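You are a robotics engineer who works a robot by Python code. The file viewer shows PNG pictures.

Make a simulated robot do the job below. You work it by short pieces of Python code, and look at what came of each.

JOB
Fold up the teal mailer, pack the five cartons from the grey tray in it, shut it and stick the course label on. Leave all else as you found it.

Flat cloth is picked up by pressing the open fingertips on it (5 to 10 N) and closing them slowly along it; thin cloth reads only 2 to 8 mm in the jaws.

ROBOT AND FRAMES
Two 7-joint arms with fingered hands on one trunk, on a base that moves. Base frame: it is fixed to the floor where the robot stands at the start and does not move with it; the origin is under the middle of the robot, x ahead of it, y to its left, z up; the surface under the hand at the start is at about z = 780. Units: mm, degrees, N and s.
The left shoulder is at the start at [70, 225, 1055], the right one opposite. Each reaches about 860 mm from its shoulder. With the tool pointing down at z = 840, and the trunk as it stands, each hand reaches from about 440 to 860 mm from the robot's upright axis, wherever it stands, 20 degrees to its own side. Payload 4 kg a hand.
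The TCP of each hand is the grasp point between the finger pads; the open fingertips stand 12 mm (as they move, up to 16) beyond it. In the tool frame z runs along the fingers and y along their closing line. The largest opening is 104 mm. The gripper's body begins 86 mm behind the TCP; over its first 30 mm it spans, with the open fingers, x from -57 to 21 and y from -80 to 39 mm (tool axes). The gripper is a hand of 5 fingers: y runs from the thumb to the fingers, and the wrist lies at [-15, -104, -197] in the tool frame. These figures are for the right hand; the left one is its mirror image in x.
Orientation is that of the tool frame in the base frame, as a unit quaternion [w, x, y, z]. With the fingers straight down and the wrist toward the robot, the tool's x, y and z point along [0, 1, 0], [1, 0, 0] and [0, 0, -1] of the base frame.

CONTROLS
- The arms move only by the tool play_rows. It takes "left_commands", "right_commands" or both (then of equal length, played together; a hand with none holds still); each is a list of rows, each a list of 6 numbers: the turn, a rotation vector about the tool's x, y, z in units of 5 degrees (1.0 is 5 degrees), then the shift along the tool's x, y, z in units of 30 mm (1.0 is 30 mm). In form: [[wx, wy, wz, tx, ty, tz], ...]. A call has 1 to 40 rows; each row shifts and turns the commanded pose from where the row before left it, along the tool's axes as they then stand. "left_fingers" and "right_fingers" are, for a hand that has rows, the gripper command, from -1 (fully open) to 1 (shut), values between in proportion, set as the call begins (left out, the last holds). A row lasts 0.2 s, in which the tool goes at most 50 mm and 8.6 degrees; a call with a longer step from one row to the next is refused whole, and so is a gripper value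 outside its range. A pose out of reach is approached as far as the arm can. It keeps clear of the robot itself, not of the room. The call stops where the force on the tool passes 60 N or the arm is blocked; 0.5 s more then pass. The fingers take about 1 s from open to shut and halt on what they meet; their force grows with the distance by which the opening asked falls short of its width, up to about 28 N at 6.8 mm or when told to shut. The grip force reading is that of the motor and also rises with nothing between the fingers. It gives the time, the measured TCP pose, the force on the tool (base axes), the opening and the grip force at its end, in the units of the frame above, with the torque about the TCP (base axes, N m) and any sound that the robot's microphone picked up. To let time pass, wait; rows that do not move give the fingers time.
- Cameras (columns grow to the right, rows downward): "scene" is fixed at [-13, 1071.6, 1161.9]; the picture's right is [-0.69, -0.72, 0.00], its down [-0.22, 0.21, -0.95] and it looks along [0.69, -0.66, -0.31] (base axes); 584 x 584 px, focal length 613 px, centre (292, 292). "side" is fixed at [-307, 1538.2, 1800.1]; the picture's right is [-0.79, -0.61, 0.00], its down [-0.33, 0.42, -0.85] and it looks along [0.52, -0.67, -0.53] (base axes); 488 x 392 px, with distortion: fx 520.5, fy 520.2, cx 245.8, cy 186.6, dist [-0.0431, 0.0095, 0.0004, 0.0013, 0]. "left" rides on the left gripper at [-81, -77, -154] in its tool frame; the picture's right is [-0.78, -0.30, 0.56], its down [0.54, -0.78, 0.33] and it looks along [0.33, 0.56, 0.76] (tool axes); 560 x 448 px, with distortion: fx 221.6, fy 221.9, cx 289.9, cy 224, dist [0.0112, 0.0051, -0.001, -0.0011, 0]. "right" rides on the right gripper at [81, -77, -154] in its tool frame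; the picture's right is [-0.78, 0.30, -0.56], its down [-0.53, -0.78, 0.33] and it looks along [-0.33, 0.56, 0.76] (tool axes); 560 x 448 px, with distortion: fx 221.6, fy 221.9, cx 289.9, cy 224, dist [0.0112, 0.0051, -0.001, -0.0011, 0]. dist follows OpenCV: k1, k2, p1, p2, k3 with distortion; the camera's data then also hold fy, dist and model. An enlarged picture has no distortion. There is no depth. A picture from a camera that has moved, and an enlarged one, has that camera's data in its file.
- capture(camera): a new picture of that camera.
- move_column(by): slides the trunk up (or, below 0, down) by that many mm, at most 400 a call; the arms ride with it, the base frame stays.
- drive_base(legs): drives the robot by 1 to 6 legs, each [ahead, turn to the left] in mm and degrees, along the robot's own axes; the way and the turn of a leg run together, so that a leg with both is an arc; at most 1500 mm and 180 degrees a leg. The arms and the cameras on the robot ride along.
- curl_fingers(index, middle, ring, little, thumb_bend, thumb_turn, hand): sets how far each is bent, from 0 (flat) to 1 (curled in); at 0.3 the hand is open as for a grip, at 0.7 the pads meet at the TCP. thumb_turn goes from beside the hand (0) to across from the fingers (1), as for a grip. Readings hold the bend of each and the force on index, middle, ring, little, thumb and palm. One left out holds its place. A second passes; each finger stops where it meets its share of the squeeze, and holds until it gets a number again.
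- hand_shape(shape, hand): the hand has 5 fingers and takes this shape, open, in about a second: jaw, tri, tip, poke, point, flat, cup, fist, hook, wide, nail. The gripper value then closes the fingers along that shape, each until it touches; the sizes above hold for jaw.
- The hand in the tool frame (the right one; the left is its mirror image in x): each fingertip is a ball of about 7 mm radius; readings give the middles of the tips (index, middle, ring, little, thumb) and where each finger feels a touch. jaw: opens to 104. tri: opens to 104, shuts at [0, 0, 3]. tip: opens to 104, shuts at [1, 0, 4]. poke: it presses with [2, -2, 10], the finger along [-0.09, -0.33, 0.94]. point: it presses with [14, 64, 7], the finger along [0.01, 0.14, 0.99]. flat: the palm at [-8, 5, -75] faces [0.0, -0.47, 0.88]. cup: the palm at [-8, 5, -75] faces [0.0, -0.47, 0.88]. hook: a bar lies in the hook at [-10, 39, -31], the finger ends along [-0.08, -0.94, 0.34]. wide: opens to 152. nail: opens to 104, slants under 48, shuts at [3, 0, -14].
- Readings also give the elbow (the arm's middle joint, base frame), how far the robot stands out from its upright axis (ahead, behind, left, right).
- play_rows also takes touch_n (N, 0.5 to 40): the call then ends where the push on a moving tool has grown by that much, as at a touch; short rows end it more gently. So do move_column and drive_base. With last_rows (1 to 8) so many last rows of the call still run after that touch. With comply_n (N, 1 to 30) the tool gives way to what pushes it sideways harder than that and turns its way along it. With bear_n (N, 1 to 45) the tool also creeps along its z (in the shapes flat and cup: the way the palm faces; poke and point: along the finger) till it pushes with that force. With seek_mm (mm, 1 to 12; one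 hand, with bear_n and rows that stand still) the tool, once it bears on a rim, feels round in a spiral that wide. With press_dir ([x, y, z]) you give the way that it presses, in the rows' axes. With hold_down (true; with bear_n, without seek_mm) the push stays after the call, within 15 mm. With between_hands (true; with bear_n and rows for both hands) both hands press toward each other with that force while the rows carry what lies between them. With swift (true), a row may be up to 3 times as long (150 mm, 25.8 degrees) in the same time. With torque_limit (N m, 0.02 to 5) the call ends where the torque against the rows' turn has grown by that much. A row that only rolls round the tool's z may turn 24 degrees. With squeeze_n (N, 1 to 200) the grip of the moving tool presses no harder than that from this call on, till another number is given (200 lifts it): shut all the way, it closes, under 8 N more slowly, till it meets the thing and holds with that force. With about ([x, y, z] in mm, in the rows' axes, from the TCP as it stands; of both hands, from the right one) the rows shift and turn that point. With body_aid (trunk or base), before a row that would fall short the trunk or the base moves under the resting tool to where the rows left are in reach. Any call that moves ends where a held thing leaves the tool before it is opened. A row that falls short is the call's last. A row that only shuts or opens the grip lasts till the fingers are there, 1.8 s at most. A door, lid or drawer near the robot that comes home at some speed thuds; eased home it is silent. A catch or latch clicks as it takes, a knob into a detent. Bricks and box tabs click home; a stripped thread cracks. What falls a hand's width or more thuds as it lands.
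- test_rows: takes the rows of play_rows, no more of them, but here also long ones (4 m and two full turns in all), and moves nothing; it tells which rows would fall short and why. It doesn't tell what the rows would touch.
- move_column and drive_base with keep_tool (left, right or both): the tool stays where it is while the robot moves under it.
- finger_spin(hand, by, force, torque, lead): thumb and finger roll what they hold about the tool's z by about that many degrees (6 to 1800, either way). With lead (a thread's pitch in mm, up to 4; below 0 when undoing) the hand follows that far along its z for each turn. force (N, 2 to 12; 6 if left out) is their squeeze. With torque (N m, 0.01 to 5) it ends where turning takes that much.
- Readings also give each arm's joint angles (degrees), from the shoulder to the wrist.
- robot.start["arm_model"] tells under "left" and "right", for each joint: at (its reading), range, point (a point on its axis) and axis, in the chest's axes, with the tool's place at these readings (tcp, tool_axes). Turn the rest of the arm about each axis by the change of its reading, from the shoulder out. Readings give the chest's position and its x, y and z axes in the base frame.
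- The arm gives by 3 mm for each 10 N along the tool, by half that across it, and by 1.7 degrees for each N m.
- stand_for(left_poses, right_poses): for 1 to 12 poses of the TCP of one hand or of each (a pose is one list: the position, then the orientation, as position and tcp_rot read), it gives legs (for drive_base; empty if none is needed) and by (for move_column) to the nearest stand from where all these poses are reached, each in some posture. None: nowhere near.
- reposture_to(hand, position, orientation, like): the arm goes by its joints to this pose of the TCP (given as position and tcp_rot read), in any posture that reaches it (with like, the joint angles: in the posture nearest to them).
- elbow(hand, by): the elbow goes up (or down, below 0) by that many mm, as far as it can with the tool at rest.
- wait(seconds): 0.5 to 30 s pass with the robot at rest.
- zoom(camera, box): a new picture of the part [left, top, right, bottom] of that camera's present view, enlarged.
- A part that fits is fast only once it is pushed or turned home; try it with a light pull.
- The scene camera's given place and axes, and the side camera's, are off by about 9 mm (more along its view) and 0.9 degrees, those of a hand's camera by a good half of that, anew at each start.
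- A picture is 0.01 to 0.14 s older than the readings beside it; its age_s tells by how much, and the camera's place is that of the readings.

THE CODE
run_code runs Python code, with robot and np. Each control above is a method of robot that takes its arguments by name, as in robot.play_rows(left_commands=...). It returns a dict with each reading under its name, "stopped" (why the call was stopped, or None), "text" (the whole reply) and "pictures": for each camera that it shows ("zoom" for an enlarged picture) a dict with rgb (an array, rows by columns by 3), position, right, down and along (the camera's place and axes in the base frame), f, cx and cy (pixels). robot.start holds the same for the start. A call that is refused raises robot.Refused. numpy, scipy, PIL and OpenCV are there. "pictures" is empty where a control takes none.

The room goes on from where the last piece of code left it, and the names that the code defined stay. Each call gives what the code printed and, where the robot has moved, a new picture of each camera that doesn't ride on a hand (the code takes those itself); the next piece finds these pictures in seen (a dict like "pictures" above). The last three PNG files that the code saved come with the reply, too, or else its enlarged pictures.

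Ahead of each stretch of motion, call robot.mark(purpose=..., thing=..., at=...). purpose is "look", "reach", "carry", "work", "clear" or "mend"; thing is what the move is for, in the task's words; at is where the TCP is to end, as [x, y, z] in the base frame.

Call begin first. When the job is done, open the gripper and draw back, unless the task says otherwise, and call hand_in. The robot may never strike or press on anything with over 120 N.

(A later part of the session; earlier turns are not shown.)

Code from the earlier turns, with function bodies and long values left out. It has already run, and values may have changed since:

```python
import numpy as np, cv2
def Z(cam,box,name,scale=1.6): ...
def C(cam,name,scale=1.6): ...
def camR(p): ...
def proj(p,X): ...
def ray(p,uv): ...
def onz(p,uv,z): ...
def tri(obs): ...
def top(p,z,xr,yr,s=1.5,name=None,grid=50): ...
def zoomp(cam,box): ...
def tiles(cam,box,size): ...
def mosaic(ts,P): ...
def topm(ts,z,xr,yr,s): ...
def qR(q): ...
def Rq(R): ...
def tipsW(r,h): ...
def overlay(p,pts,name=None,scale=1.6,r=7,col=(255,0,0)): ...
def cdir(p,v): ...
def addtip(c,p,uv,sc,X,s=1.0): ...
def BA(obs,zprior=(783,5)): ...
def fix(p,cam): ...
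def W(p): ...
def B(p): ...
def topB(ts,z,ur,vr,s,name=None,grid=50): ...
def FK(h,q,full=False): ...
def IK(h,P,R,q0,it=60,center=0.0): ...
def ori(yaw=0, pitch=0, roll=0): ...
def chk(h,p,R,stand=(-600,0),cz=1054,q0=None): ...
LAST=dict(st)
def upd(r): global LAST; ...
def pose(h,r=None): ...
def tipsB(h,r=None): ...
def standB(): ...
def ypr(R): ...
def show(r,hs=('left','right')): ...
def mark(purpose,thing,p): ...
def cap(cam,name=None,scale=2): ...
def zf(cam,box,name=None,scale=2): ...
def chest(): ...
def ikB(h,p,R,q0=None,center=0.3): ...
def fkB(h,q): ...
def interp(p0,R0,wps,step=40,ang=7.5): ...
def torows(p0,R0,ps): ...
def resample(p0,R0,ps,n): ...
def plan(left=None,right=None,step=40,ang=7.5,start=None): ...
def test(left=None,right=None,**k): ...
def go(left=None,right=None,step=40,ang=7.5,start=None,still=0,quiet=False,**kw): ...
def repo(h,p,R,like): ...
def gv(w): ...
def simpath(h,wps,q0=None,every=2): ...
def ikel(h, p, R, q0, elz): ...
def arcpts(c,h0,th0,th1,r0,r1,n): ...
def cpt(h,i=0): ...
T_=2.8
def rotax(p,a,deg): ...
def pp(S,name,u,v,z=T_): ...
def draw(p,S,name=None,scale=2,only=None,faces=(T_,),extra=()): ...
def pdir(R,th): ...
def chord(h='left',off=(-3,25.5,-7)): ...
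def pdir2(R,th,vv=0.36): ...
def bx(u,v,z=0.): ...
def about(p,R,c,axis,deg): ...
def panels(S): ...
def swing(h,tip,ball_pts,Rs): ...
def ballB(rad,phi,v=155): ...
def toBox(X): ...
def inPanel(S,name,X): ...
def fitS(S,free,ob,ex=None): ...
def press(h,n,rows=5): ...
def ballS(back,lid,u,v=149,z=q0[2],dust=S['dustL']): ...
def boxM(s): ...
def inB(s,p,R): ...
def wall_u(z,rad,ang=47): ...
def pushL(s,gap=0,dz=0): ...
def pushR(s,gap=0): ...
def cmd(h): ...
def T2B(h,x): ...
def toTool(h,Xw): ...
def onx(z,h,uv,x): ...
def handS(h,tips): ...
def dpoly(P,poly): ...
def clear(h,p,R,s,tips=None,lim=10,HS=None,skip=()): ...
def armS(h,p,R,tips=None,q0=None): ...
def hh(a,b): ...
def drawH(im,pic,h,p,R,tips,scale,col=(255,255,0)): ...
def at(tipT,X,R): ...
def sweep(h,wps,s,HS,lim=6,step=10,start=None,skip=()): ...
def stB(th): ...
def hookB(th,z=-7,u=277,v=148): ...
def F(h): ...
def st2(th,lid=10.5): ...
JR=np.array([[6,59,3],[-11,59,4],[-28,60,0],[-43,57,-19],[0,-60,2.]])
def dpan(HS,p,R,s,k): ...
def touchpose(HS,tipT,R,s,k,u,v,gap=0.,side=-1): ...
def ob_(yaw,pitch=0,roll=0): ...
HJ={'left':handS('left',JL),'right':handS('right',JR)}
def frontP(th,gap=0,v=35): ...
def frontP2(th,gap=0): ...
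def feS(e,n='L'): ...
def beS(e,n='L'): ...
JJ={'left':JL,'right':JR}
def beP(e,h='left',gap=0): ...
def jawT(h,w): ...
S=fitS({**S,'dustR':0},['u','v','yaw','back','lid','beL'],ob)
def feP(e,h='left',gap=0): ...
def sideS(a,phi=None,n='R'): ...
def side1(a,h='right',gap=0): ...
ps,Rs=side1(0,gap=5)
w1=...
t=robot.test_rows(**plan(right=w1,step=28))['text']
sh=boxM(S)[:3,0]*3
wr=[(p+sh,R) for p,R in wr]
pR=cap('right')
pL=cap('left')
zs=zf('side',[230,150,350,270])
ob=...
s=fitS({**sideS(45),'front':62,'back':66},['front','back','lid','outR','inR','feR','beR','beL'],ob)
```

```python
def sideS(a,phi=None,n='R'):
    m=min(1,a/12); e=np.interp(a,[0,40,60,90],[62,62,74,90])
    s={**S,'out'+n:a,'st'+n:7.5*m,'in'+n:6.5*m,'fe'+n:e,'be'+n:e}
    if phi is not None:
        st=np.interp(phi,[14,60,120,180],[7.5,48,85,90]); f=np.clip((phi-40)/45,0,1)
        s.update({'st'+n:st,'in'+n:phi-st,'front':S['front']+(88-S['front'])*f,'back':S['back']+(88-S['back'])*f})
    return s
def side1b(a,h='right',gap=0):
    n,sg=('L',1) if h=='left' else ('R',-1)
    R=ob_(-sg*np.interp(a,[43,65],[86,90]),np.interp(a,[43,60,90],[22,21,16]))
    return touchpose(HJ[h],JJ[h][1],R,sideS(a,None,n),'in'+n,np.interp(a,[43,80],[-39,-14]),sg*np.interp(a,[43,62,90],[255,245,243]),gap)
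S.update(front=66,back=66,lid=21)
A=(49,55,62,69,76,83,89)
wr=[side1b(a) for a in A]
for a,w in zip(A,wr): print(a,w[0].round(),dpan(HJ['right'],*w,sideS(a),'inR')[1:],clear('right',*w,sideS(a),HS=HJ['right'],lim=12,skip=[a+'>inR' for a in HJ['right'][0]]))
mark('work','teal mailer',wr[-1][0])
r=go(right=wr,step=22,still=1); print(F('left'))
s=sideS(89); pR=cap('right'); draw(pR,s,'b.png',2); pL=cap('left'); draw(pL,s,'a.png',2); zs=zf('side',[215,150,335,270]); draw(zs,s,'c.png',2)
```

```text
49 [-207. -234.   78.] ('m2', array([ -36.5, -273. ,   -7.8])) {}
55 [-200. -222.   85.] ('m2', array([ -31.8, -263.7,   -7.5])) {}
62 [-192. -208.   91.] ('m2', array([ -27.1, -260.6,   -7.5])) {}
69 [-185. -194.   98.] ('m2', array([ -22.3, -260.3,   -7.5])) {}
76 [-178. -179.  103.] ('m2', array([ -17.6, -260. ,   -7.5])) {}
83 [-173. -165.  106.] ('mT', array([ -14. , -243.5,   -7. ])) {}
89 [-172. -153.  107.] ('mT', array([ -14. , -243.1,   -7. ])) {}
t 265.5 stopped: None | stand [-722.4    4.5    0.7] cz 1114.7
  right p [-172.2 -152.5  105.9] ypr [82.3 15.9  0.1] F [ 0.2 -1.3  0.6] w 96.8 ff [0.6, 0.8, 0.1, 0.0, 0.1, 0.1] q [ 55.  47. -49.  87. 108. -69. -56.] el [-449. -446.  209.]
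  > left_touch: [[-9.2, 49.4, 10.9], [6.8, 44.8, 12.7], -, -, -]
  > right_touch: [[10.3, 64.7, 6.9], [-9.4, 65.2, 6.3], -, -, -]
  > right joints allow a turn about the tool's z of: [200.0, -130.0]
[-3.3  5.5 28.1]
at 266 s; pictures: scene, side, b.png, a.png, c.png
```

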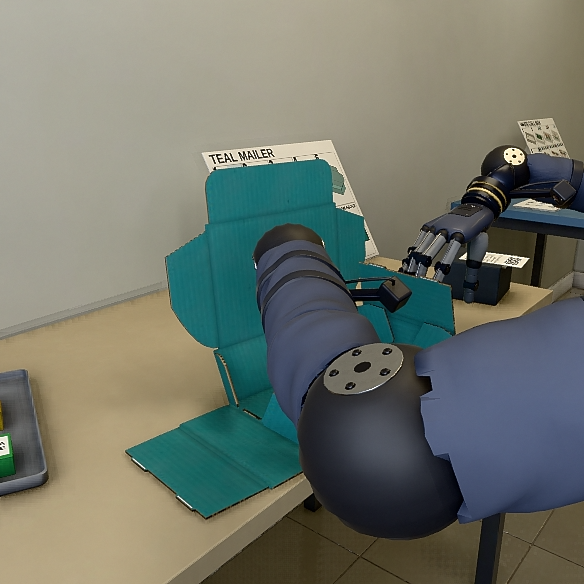

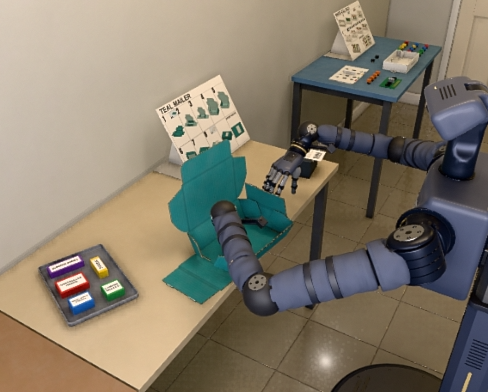

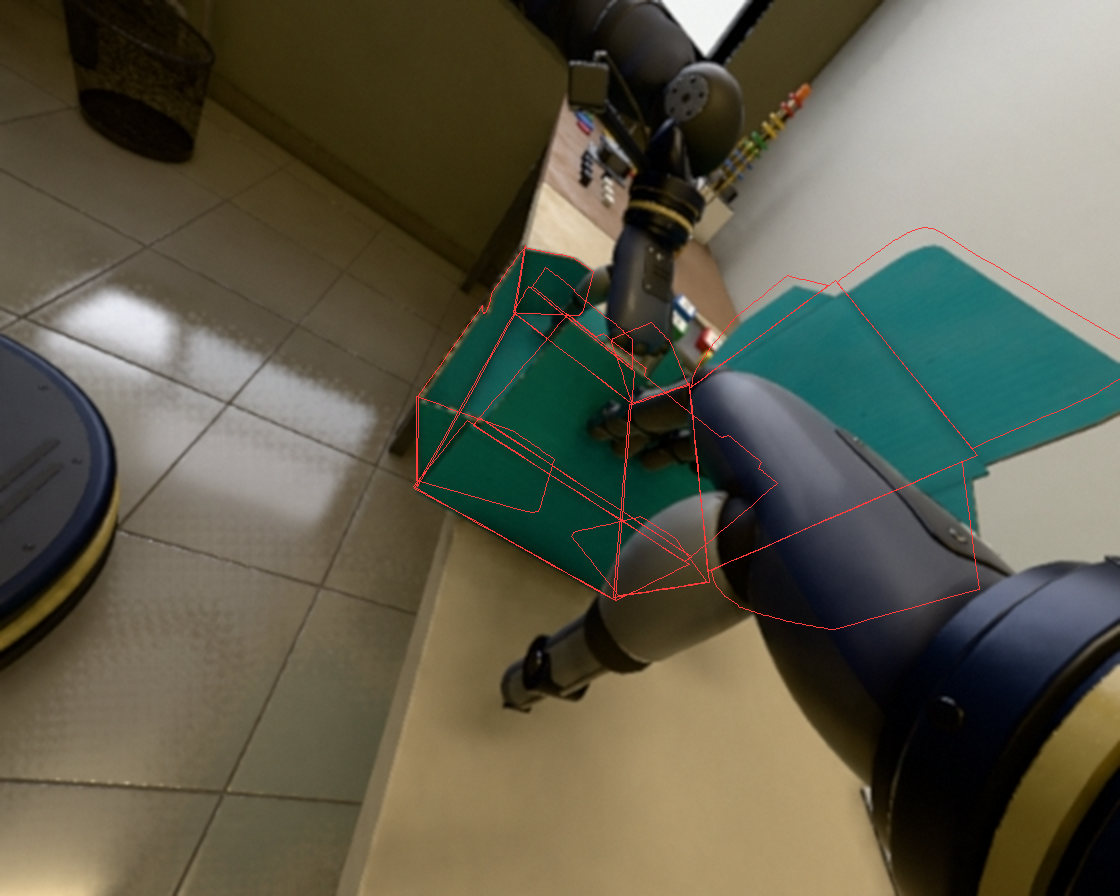

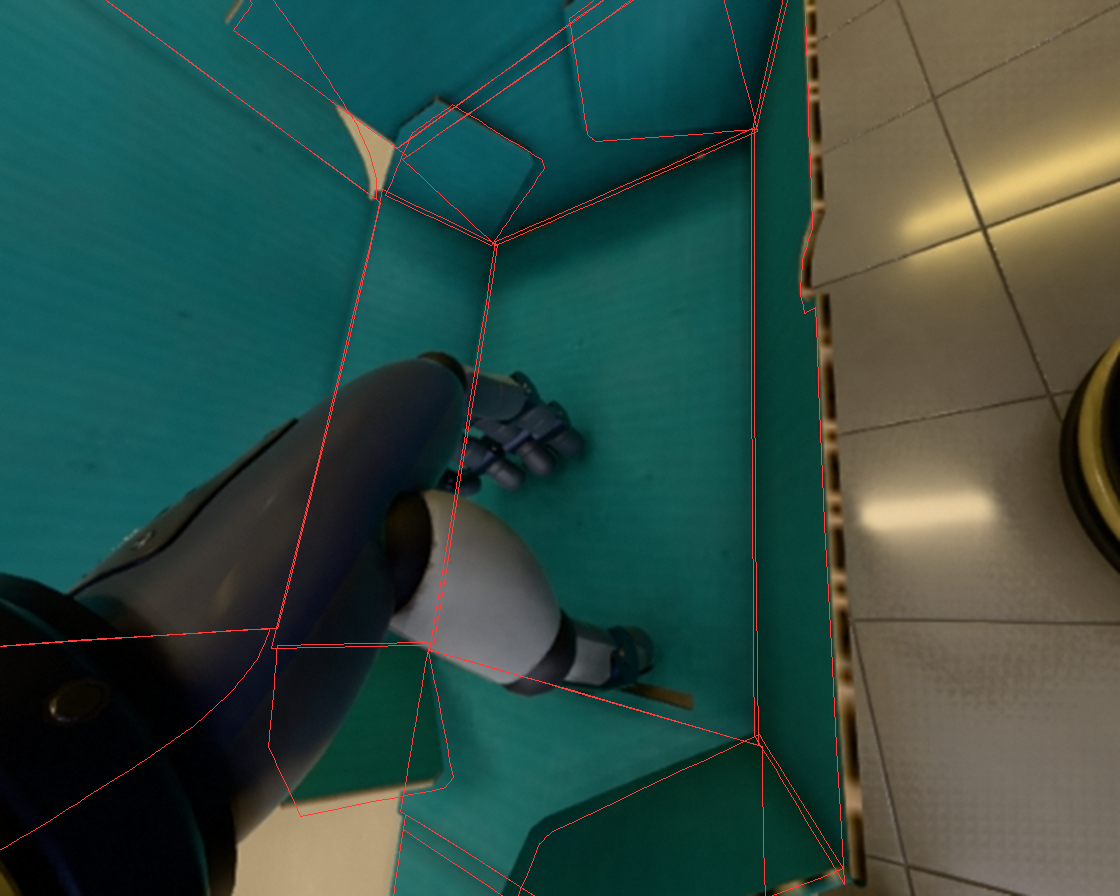

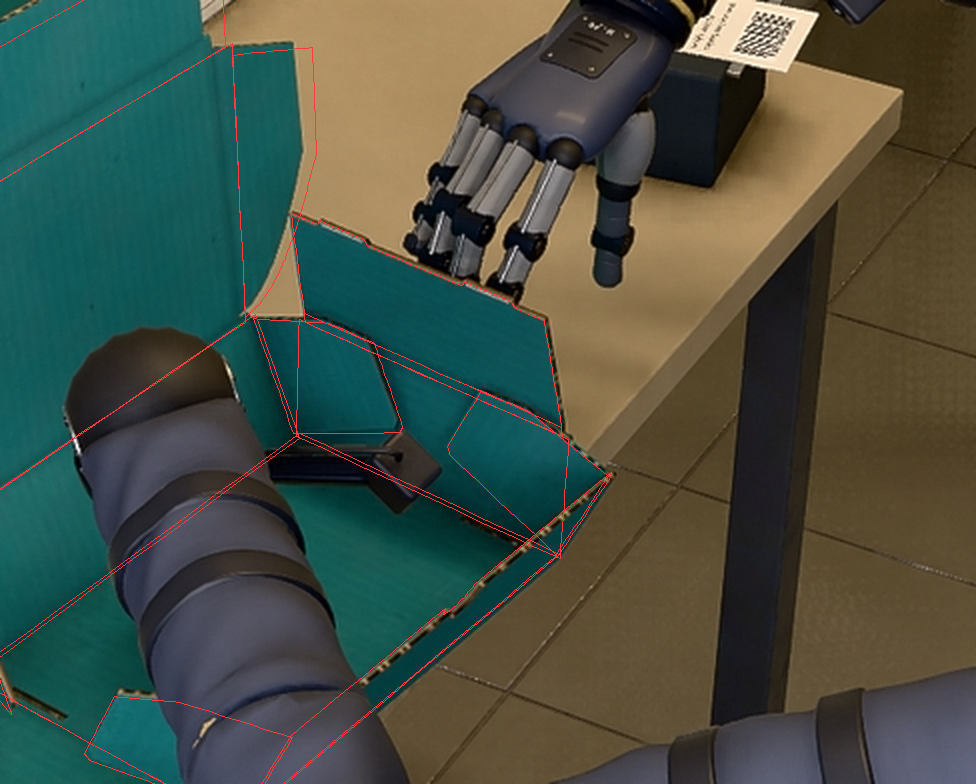

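```python
S.update(front=65,back=63)
def side2(phi,w,pitch,h='right',d=249,gap=0,u=-14,a=90):
    n,sg=('L',1) if h=='left' else ('R',-1); T=jawT(h,w)
    return touchpose(handS(h,T),T[1],ob_(-sg*90,pitch),sideS(a,phi,n),'in'+n,u,sg*d,gap)
wr=[side2(24,95,17,d=244),side2(34,86,18,d=246),side2(44,78,19,d=248),side2(55,75,20)]
mark('work','teal mailer',side2(90,60,20)[0])
r=go(right=wr,step=15,still=2,right_fingers=gv(75)); print(F('left'))
s=sideS(90,55); pR=cap('right'); draw(pR,s,'b.png',2); pL=cap('left'); draw(pL,s,'a.png',2); zs=zf('side',[215,150,335,270]); draw(zs,s,'c.png',2)
```

```text
t 267.7 stopped: None | stand [-722.4    4.5    0.7] cz 1114.7
  right p [-165.1 -103.2  103.8] ypr [82.  20.   0.1] F [-0.2 -4.3  1.8] w 73.5 ff [3.4, 0.0, 0.0, 0.1, 0.1, 0.0] q [ 54.  41. -49.  87. 106. -65. -54.] el [-434. -424.  193.]
  > left_mean force: [-4.55, 4.77, 27.49]
  > left_touch: [[-10.2, 48.3, 10.9], [7.3, 45.0, 12.0], -, -, -]
  > right_mean force: [0.18, -3.4, 1.01]
  > right_touch: [[9.8, 45.5, 10.3], -, -, -, -]
  > right joints allow a turn about the tool's z of: [200.0, -130.0]
[-4.1  5.1 27.6]
at 268 s; pictures: scene, side, b.png, a.png, c.png
```

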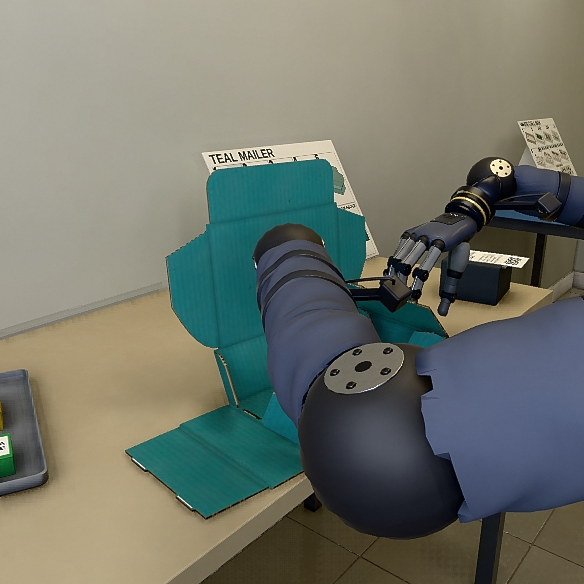

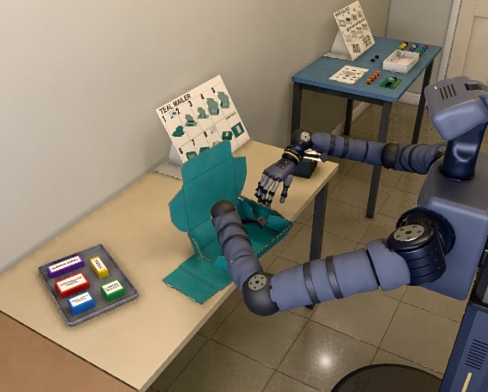

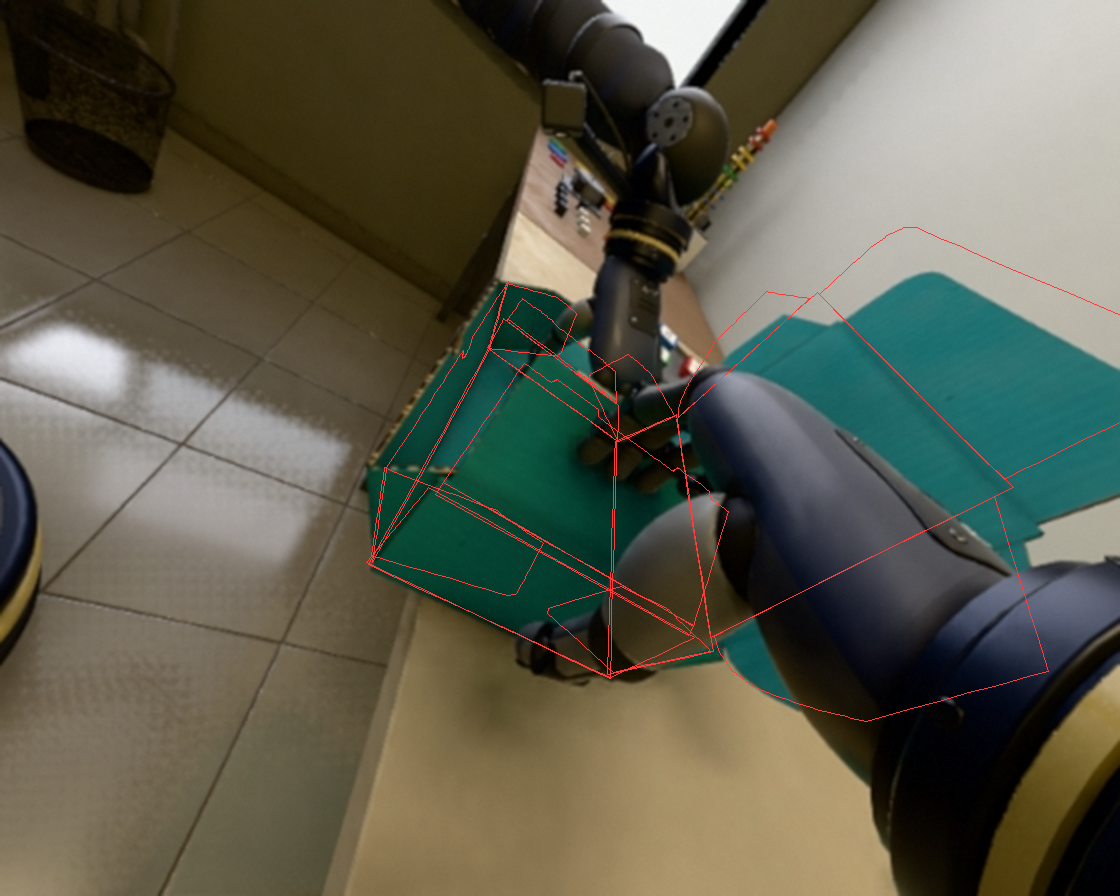

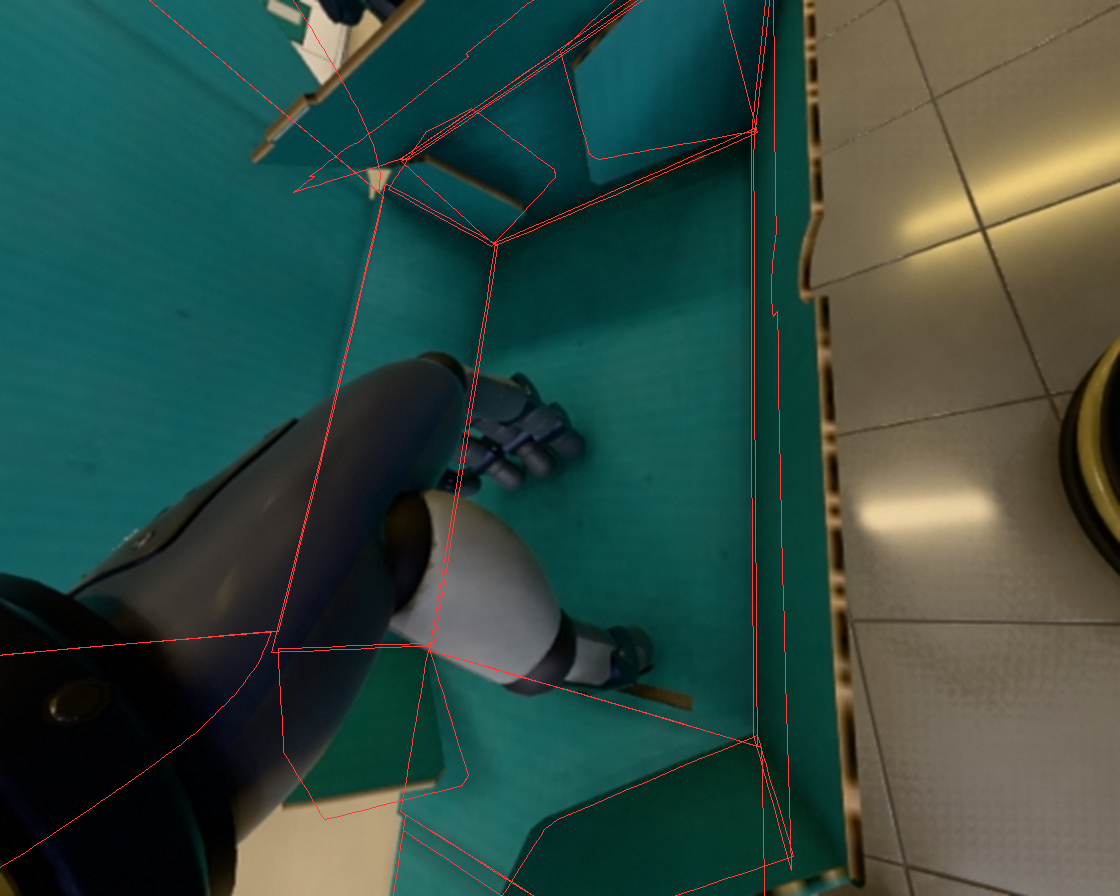

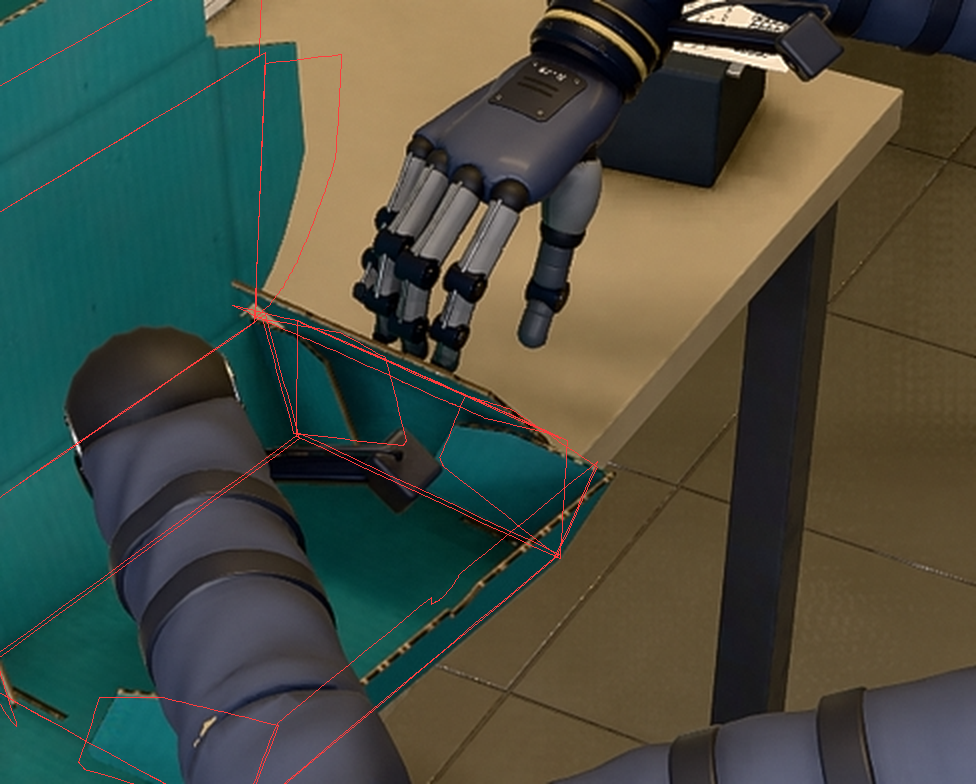

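```python
ob=[(zs,2,(233,286),'inR',75.5,-273,1.4),(pL,2,(253,158),'inR',75.5,-273,1.4),(pL,2,(427,158),'beR',134.2,-200),(pL,2,(524,210),'beR',85.5,-199),(zs,2,(331,370),'beR',134.2,-200),(pL,2,(575,67),'feR',-134.5,-200),(pL,2,(597,183),'feR',-86,-199),(zs,2,(458,424),'feR',-134.5,-200),
(zs,2,(612,477),'front',-152.5,-123),(pL,2,(812,297),'front',-152.5,11),(zs,2,(296,43),'dustR',283,-176.5),(pL,2,(283,803),'beL',134.2,200),(pR,2,(452,470),'inR',-78.7,-203,0),(pL,2,(371,198),'back',152.2,-123)]
s=fitS({**sideS(95,45),'front':64,'back':62,'beR':115,'feR':105},['front','back','lid','outR','stR','inR','feR','beR'],ob,ex=lambda s:[(s['stR']-2.5*s['inR'])*.03])
draw(pL,s,'a.png',2); draw(zs,s,'c.png',2); draw(pR,s,'b.png',2); print(clear('right',*pose('right'),s))
```

```text
{'front': 65.46, 'back': 62.47, 'lid': 21.44, 'outR': 98.63, 'stR': 23.15, 'inR': 10.21, 'feR': 109.42, 'beR': 109.84} res [2.1 2.3 1.4 1.7 5.5 1.4 0.6 1.2 1.9 3.2 1.  3.2 0.8 6.3] [-0.1]
{'mT>inR': 0.7, 'iT>inR': 1.3, 'm3>inR': 3.3, 'rT>inR': 3.7, 'i3>inR': 5.8, 'm2>inR': 6.8, 'r3>inR': 7.2}
at 268 s; pictures: a.png, c.png, b.png
```

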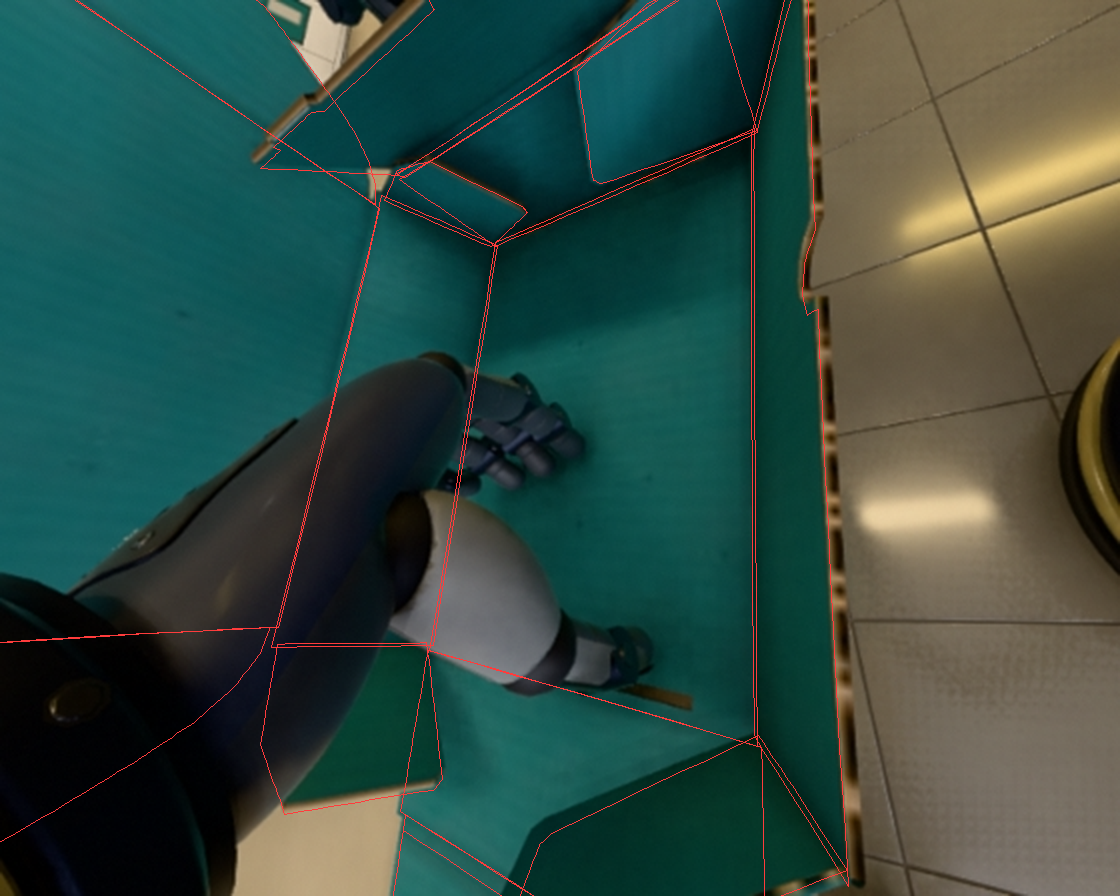

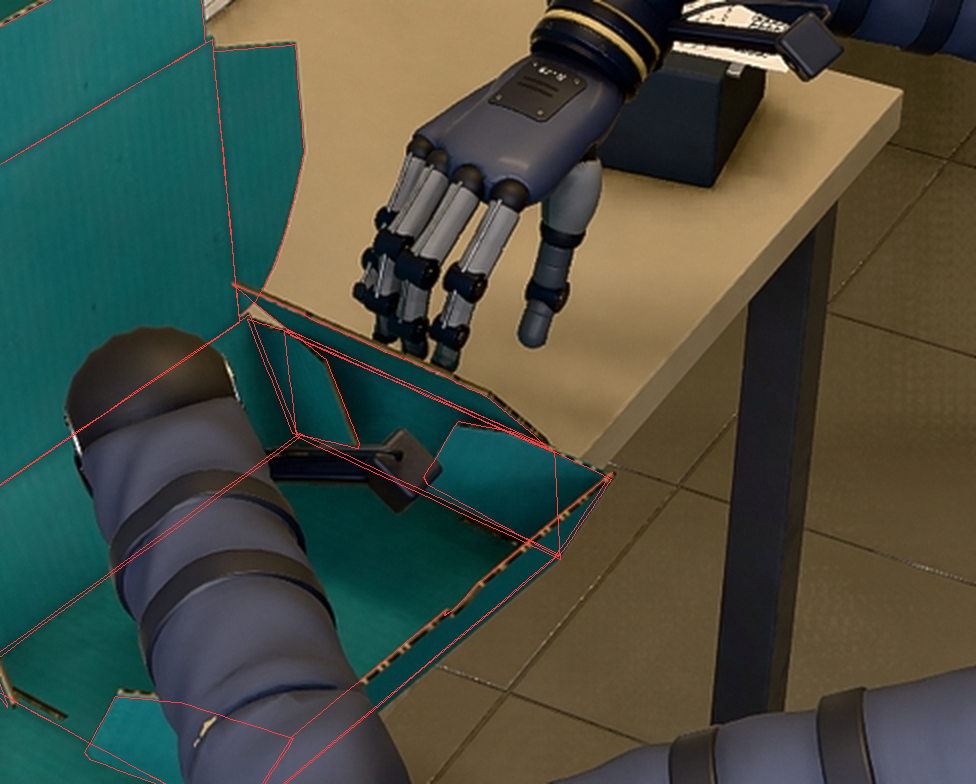

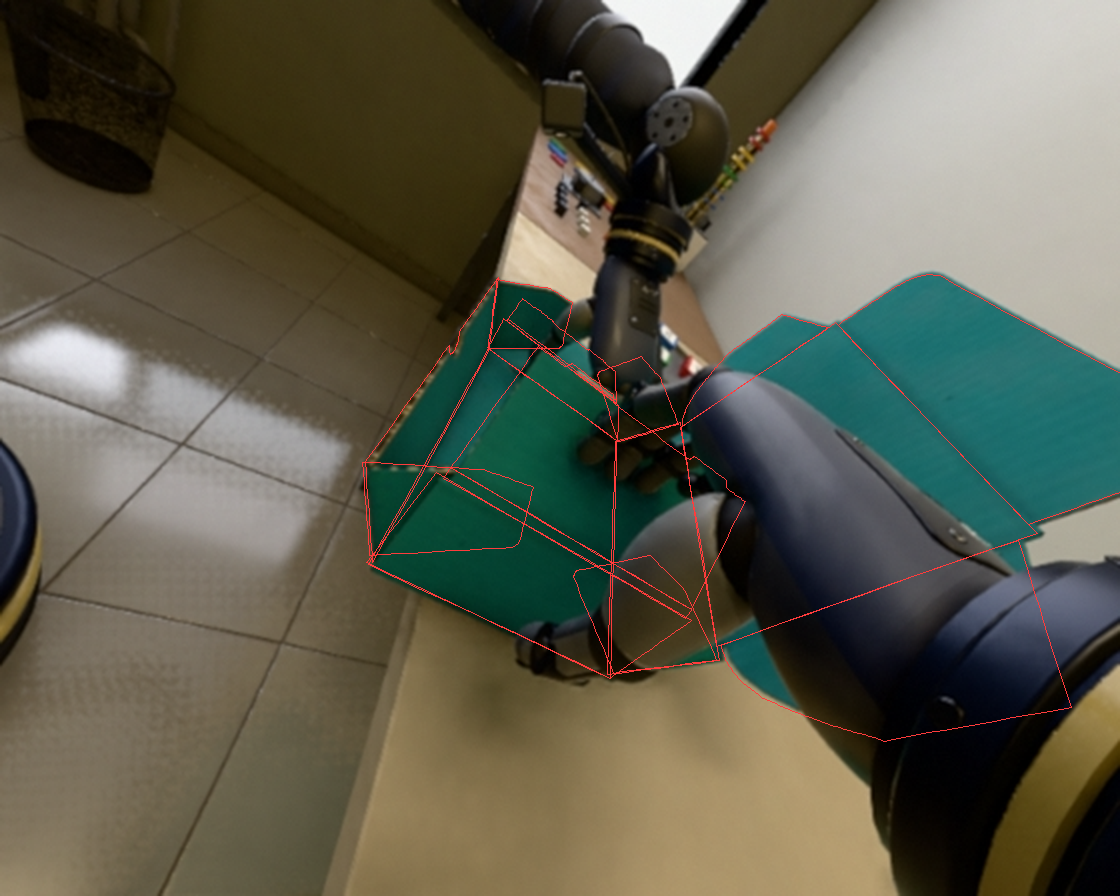

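```python
p,R=pose('right'); Tn=np.array(LAST['right_fingertips']); print([toBox(x).round(1) for x in tipsB('right')],[inPanel(s,'inR',x).round(1) for x in tipsB('right')[:2]])
wr=[side2(ph,75,20,d=243,a=a) for ph,a in((48,94),(62,91),(76,88))]
print([toBox(w[0]+w[1]@jawT('right',75)[1]).round(1) for w in wr])
r=go(right=wr,step=6,still=2); print(F('left'))
s=sideS(88,76); pR=cap('right'); draw(pR,s,'b.png',2); pL=cap('left'); draw(pL,s,'a.png',2); zs=zf('side',[215,150,335,270]); draw(zs,s,'c.png',2)
```

```text
[array([-30.8, -91.2, 114.4]), array([-14.4, -88.8, 116. ]), array([  3.4, -90.3, 119. ]), array([ 18.7, -94.7, 132.9]), array([ -25.2, -175. ,   85.1])] [array([ -30.8, -244.3,   -8.3]), array([ -14.4, -247.1,   -7.7])]
[array([-14. , -90.2, 108.5]), array([-14. , -87.8, 102.4]), array([-14. , -86.9,  95.4])]
t 269.7 stopped: None | stand [-722.4    4.5    0.7] cz 1114.9
  right p [-164.4 -101.9   89.8] ypr [82.1 20.6 -0.1] F [-0.9 -1.3  6.1] w 74.3 ff [0.2, 5.7, 0.1, 0.0, 0.1, 0.0] q [ 53.  41. -50.  86. 107. -63. -56.] el [-434. -421.  188.]
  > left_mean force: [-3.64, 4.01, 26.41]
  > left_touch: [[-10.1, 48.2, 10.6], [7.2, 45.8, 11.6], -, -, -]
  > right_mean force: [-0.05, -1.61, 5.65]
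  > right_touch: [-, [-8.2, 46.7, 12.0], -, -, -]
  > right joints allow a turn about the tool's z of: [200.0, -130.0]
[-1.9  4.  26.3]
at 270 s; pictures: scene, side, b.png, a.png, c.png
```

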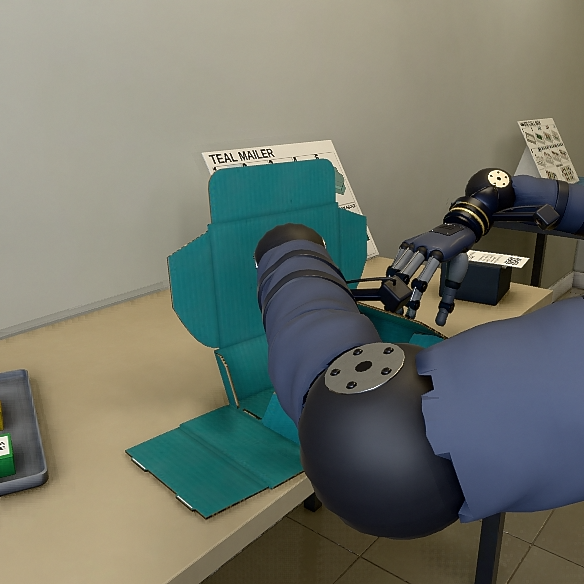

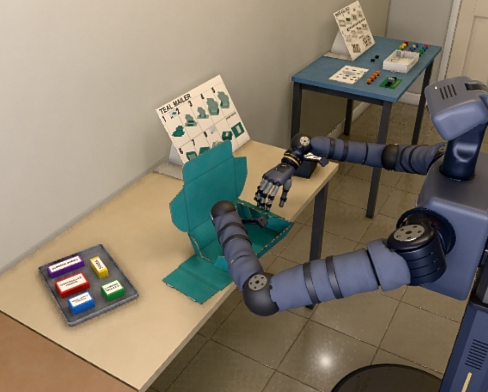

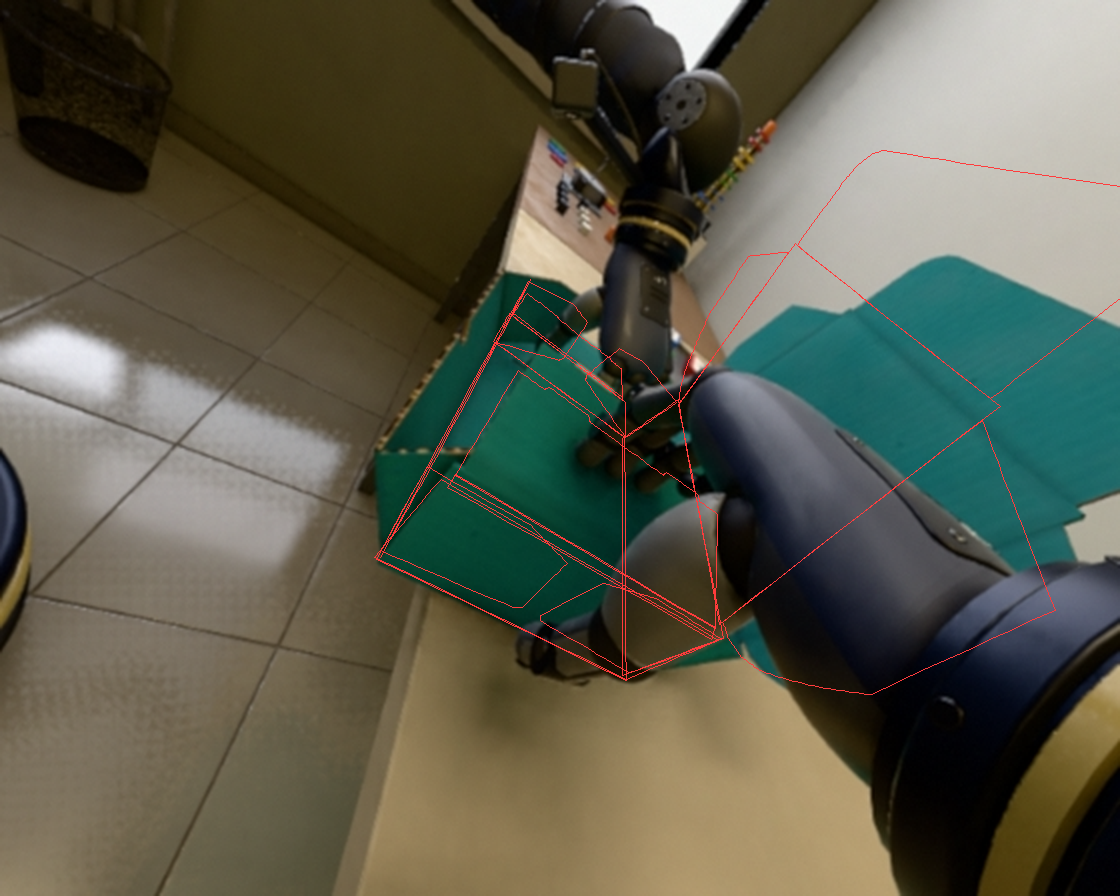

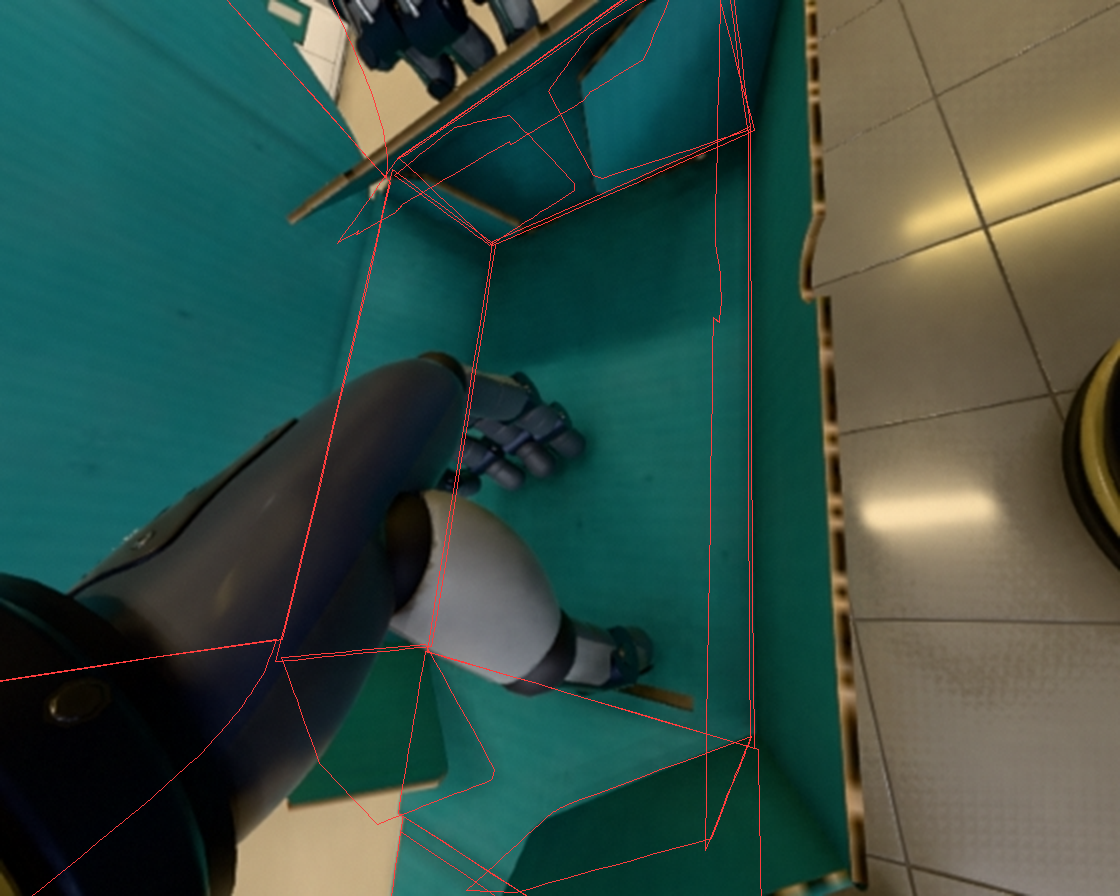

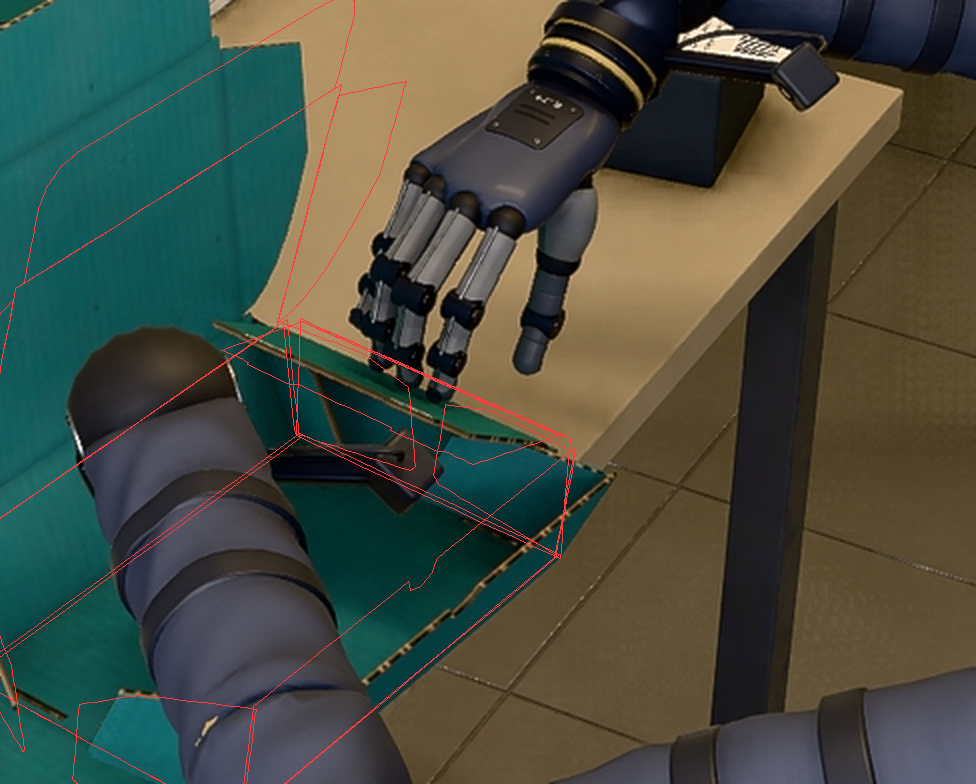

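```python
ob=[(zs,2,(213,323),'inR',75.5,-273,0),(pL,2,(289,220),'inR',75.5,-273,1.4),(zs,2,(466,438),'inR',-75.5,-273,1.4),(pL,2,(423,177),'beR',134.2,-200),(pL,2,(516,227),'beR',85.5,-199),(zs,2,(318,378),'beR',134.2,-200),(pL,2,(581,79),'feR',-134.5,-200),(pL,2,(599,192),'feR',-86,-199),(zs,2,(452,437),'feR',-134.5,-200),
(zs,2,(612,477),'front',-152.5,-123),(pL,2,(812,297),'front',-152.5,11),(zs,2,(301,43),'dustR',283,-176.5),(pL,2,(287,803),'beL',134.2,200),(pR,2,(376,452),'front',-152.5,-123)]
s=fitS({**sideS(95,60),'front':64,'back':62,'beR':115,'feR':112},['front','back','lid','outR','stR','inR','feR','beR'],ob,ex=lambda s:[(s['stR']-2.5*s['inR'])*.03])
draw(pL,s,'a.png',2); draw(zs,s,'c.png',2); zr=zf('right',[160,190,300,330]); draw(zr,s,'b.png',2,only=('outR','stR','inR','feR','front'),faces=(0,)); print(clear('right',*pose('right'),s))
def pcont(s,a,b,lim=3):
    M,poly=panels(s)[a]; P=np.array(poly+poly[:1],float); Q=np.concatenate([np.linspace(x,y,25) for x,y in zip(P[:-1],P[1:])])
    X=np.concatenate([np.c_[Q,np.full(len(Q),z),np.ones(len(Q))] for z in(0,T_)]); Xw=X@M.T; M2,p2=panels(s)[b]; d=dpoly((Xw@np.linalg.inv(M2).T)[:,:3],p2); i=d.argmin(); return a,b,round(float(d[i]),1),X[i,:3].round(1)
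for e in('feR','beR'):
    for k in('outR','stR','inR'): print(pcont(s,e,k),pcont(s,k,e))
```

```text
{'front': 65.07, 'back': 63.87, 'lid': 20.73, 'outR': 99.41, 'stR': 35.09, 'inR': 14.16, 'feR': 115.92, 'beR': 116.17} res [1.6 2.2 0.7 1.3 3.2 4.2 1.5 1.6 2.  1.7 2.7 1.1 3.8 2.1] [-0.]
{'iT>inR': 2.1, 'mT>inR': 2.2, 'rT>inR': 6.0, 'm3>inR': 6.6, 'i3>inR': 7.9}
('feR', 'outR', -0.7, array([ -85., -123.,    0.])) ('outR', 'feR', -0.7, array([ -82.7, -131.5,    2.8]))
('feR', 'stR', 0.7, array([-147.7, -159.1,    0. ])) ('stR', 'feR', 0.4, array([ -78.7, -203. ,    2.8]))
('feR', 'inR', -0.6, array([-146.5, -174. ,    0. ])) ('inR', 'feR', 0.6, array([ -78.7, -203. ,    2.8]))
('beR', 'outR', -0.7, array([  84.7, -123. ,    0. ])) ('outR', 'beR', -0.7, array([  82.7, -131.5,    2.8]))
('beR', 'stR', 1.4, array([ 147.2, -161.2,    0. ])) ('stR', 'beR', 1.1, array([  78.7, -203. ,    2.8]))
('beR', 'inR', -0.6, array([ 146.2, -174. ,    0. ])) ('inR', 'beR', 0.4, array([  78.6, -205.9,    2.8]))
at 270 s; pictures: a.png, c.png, b.png
```

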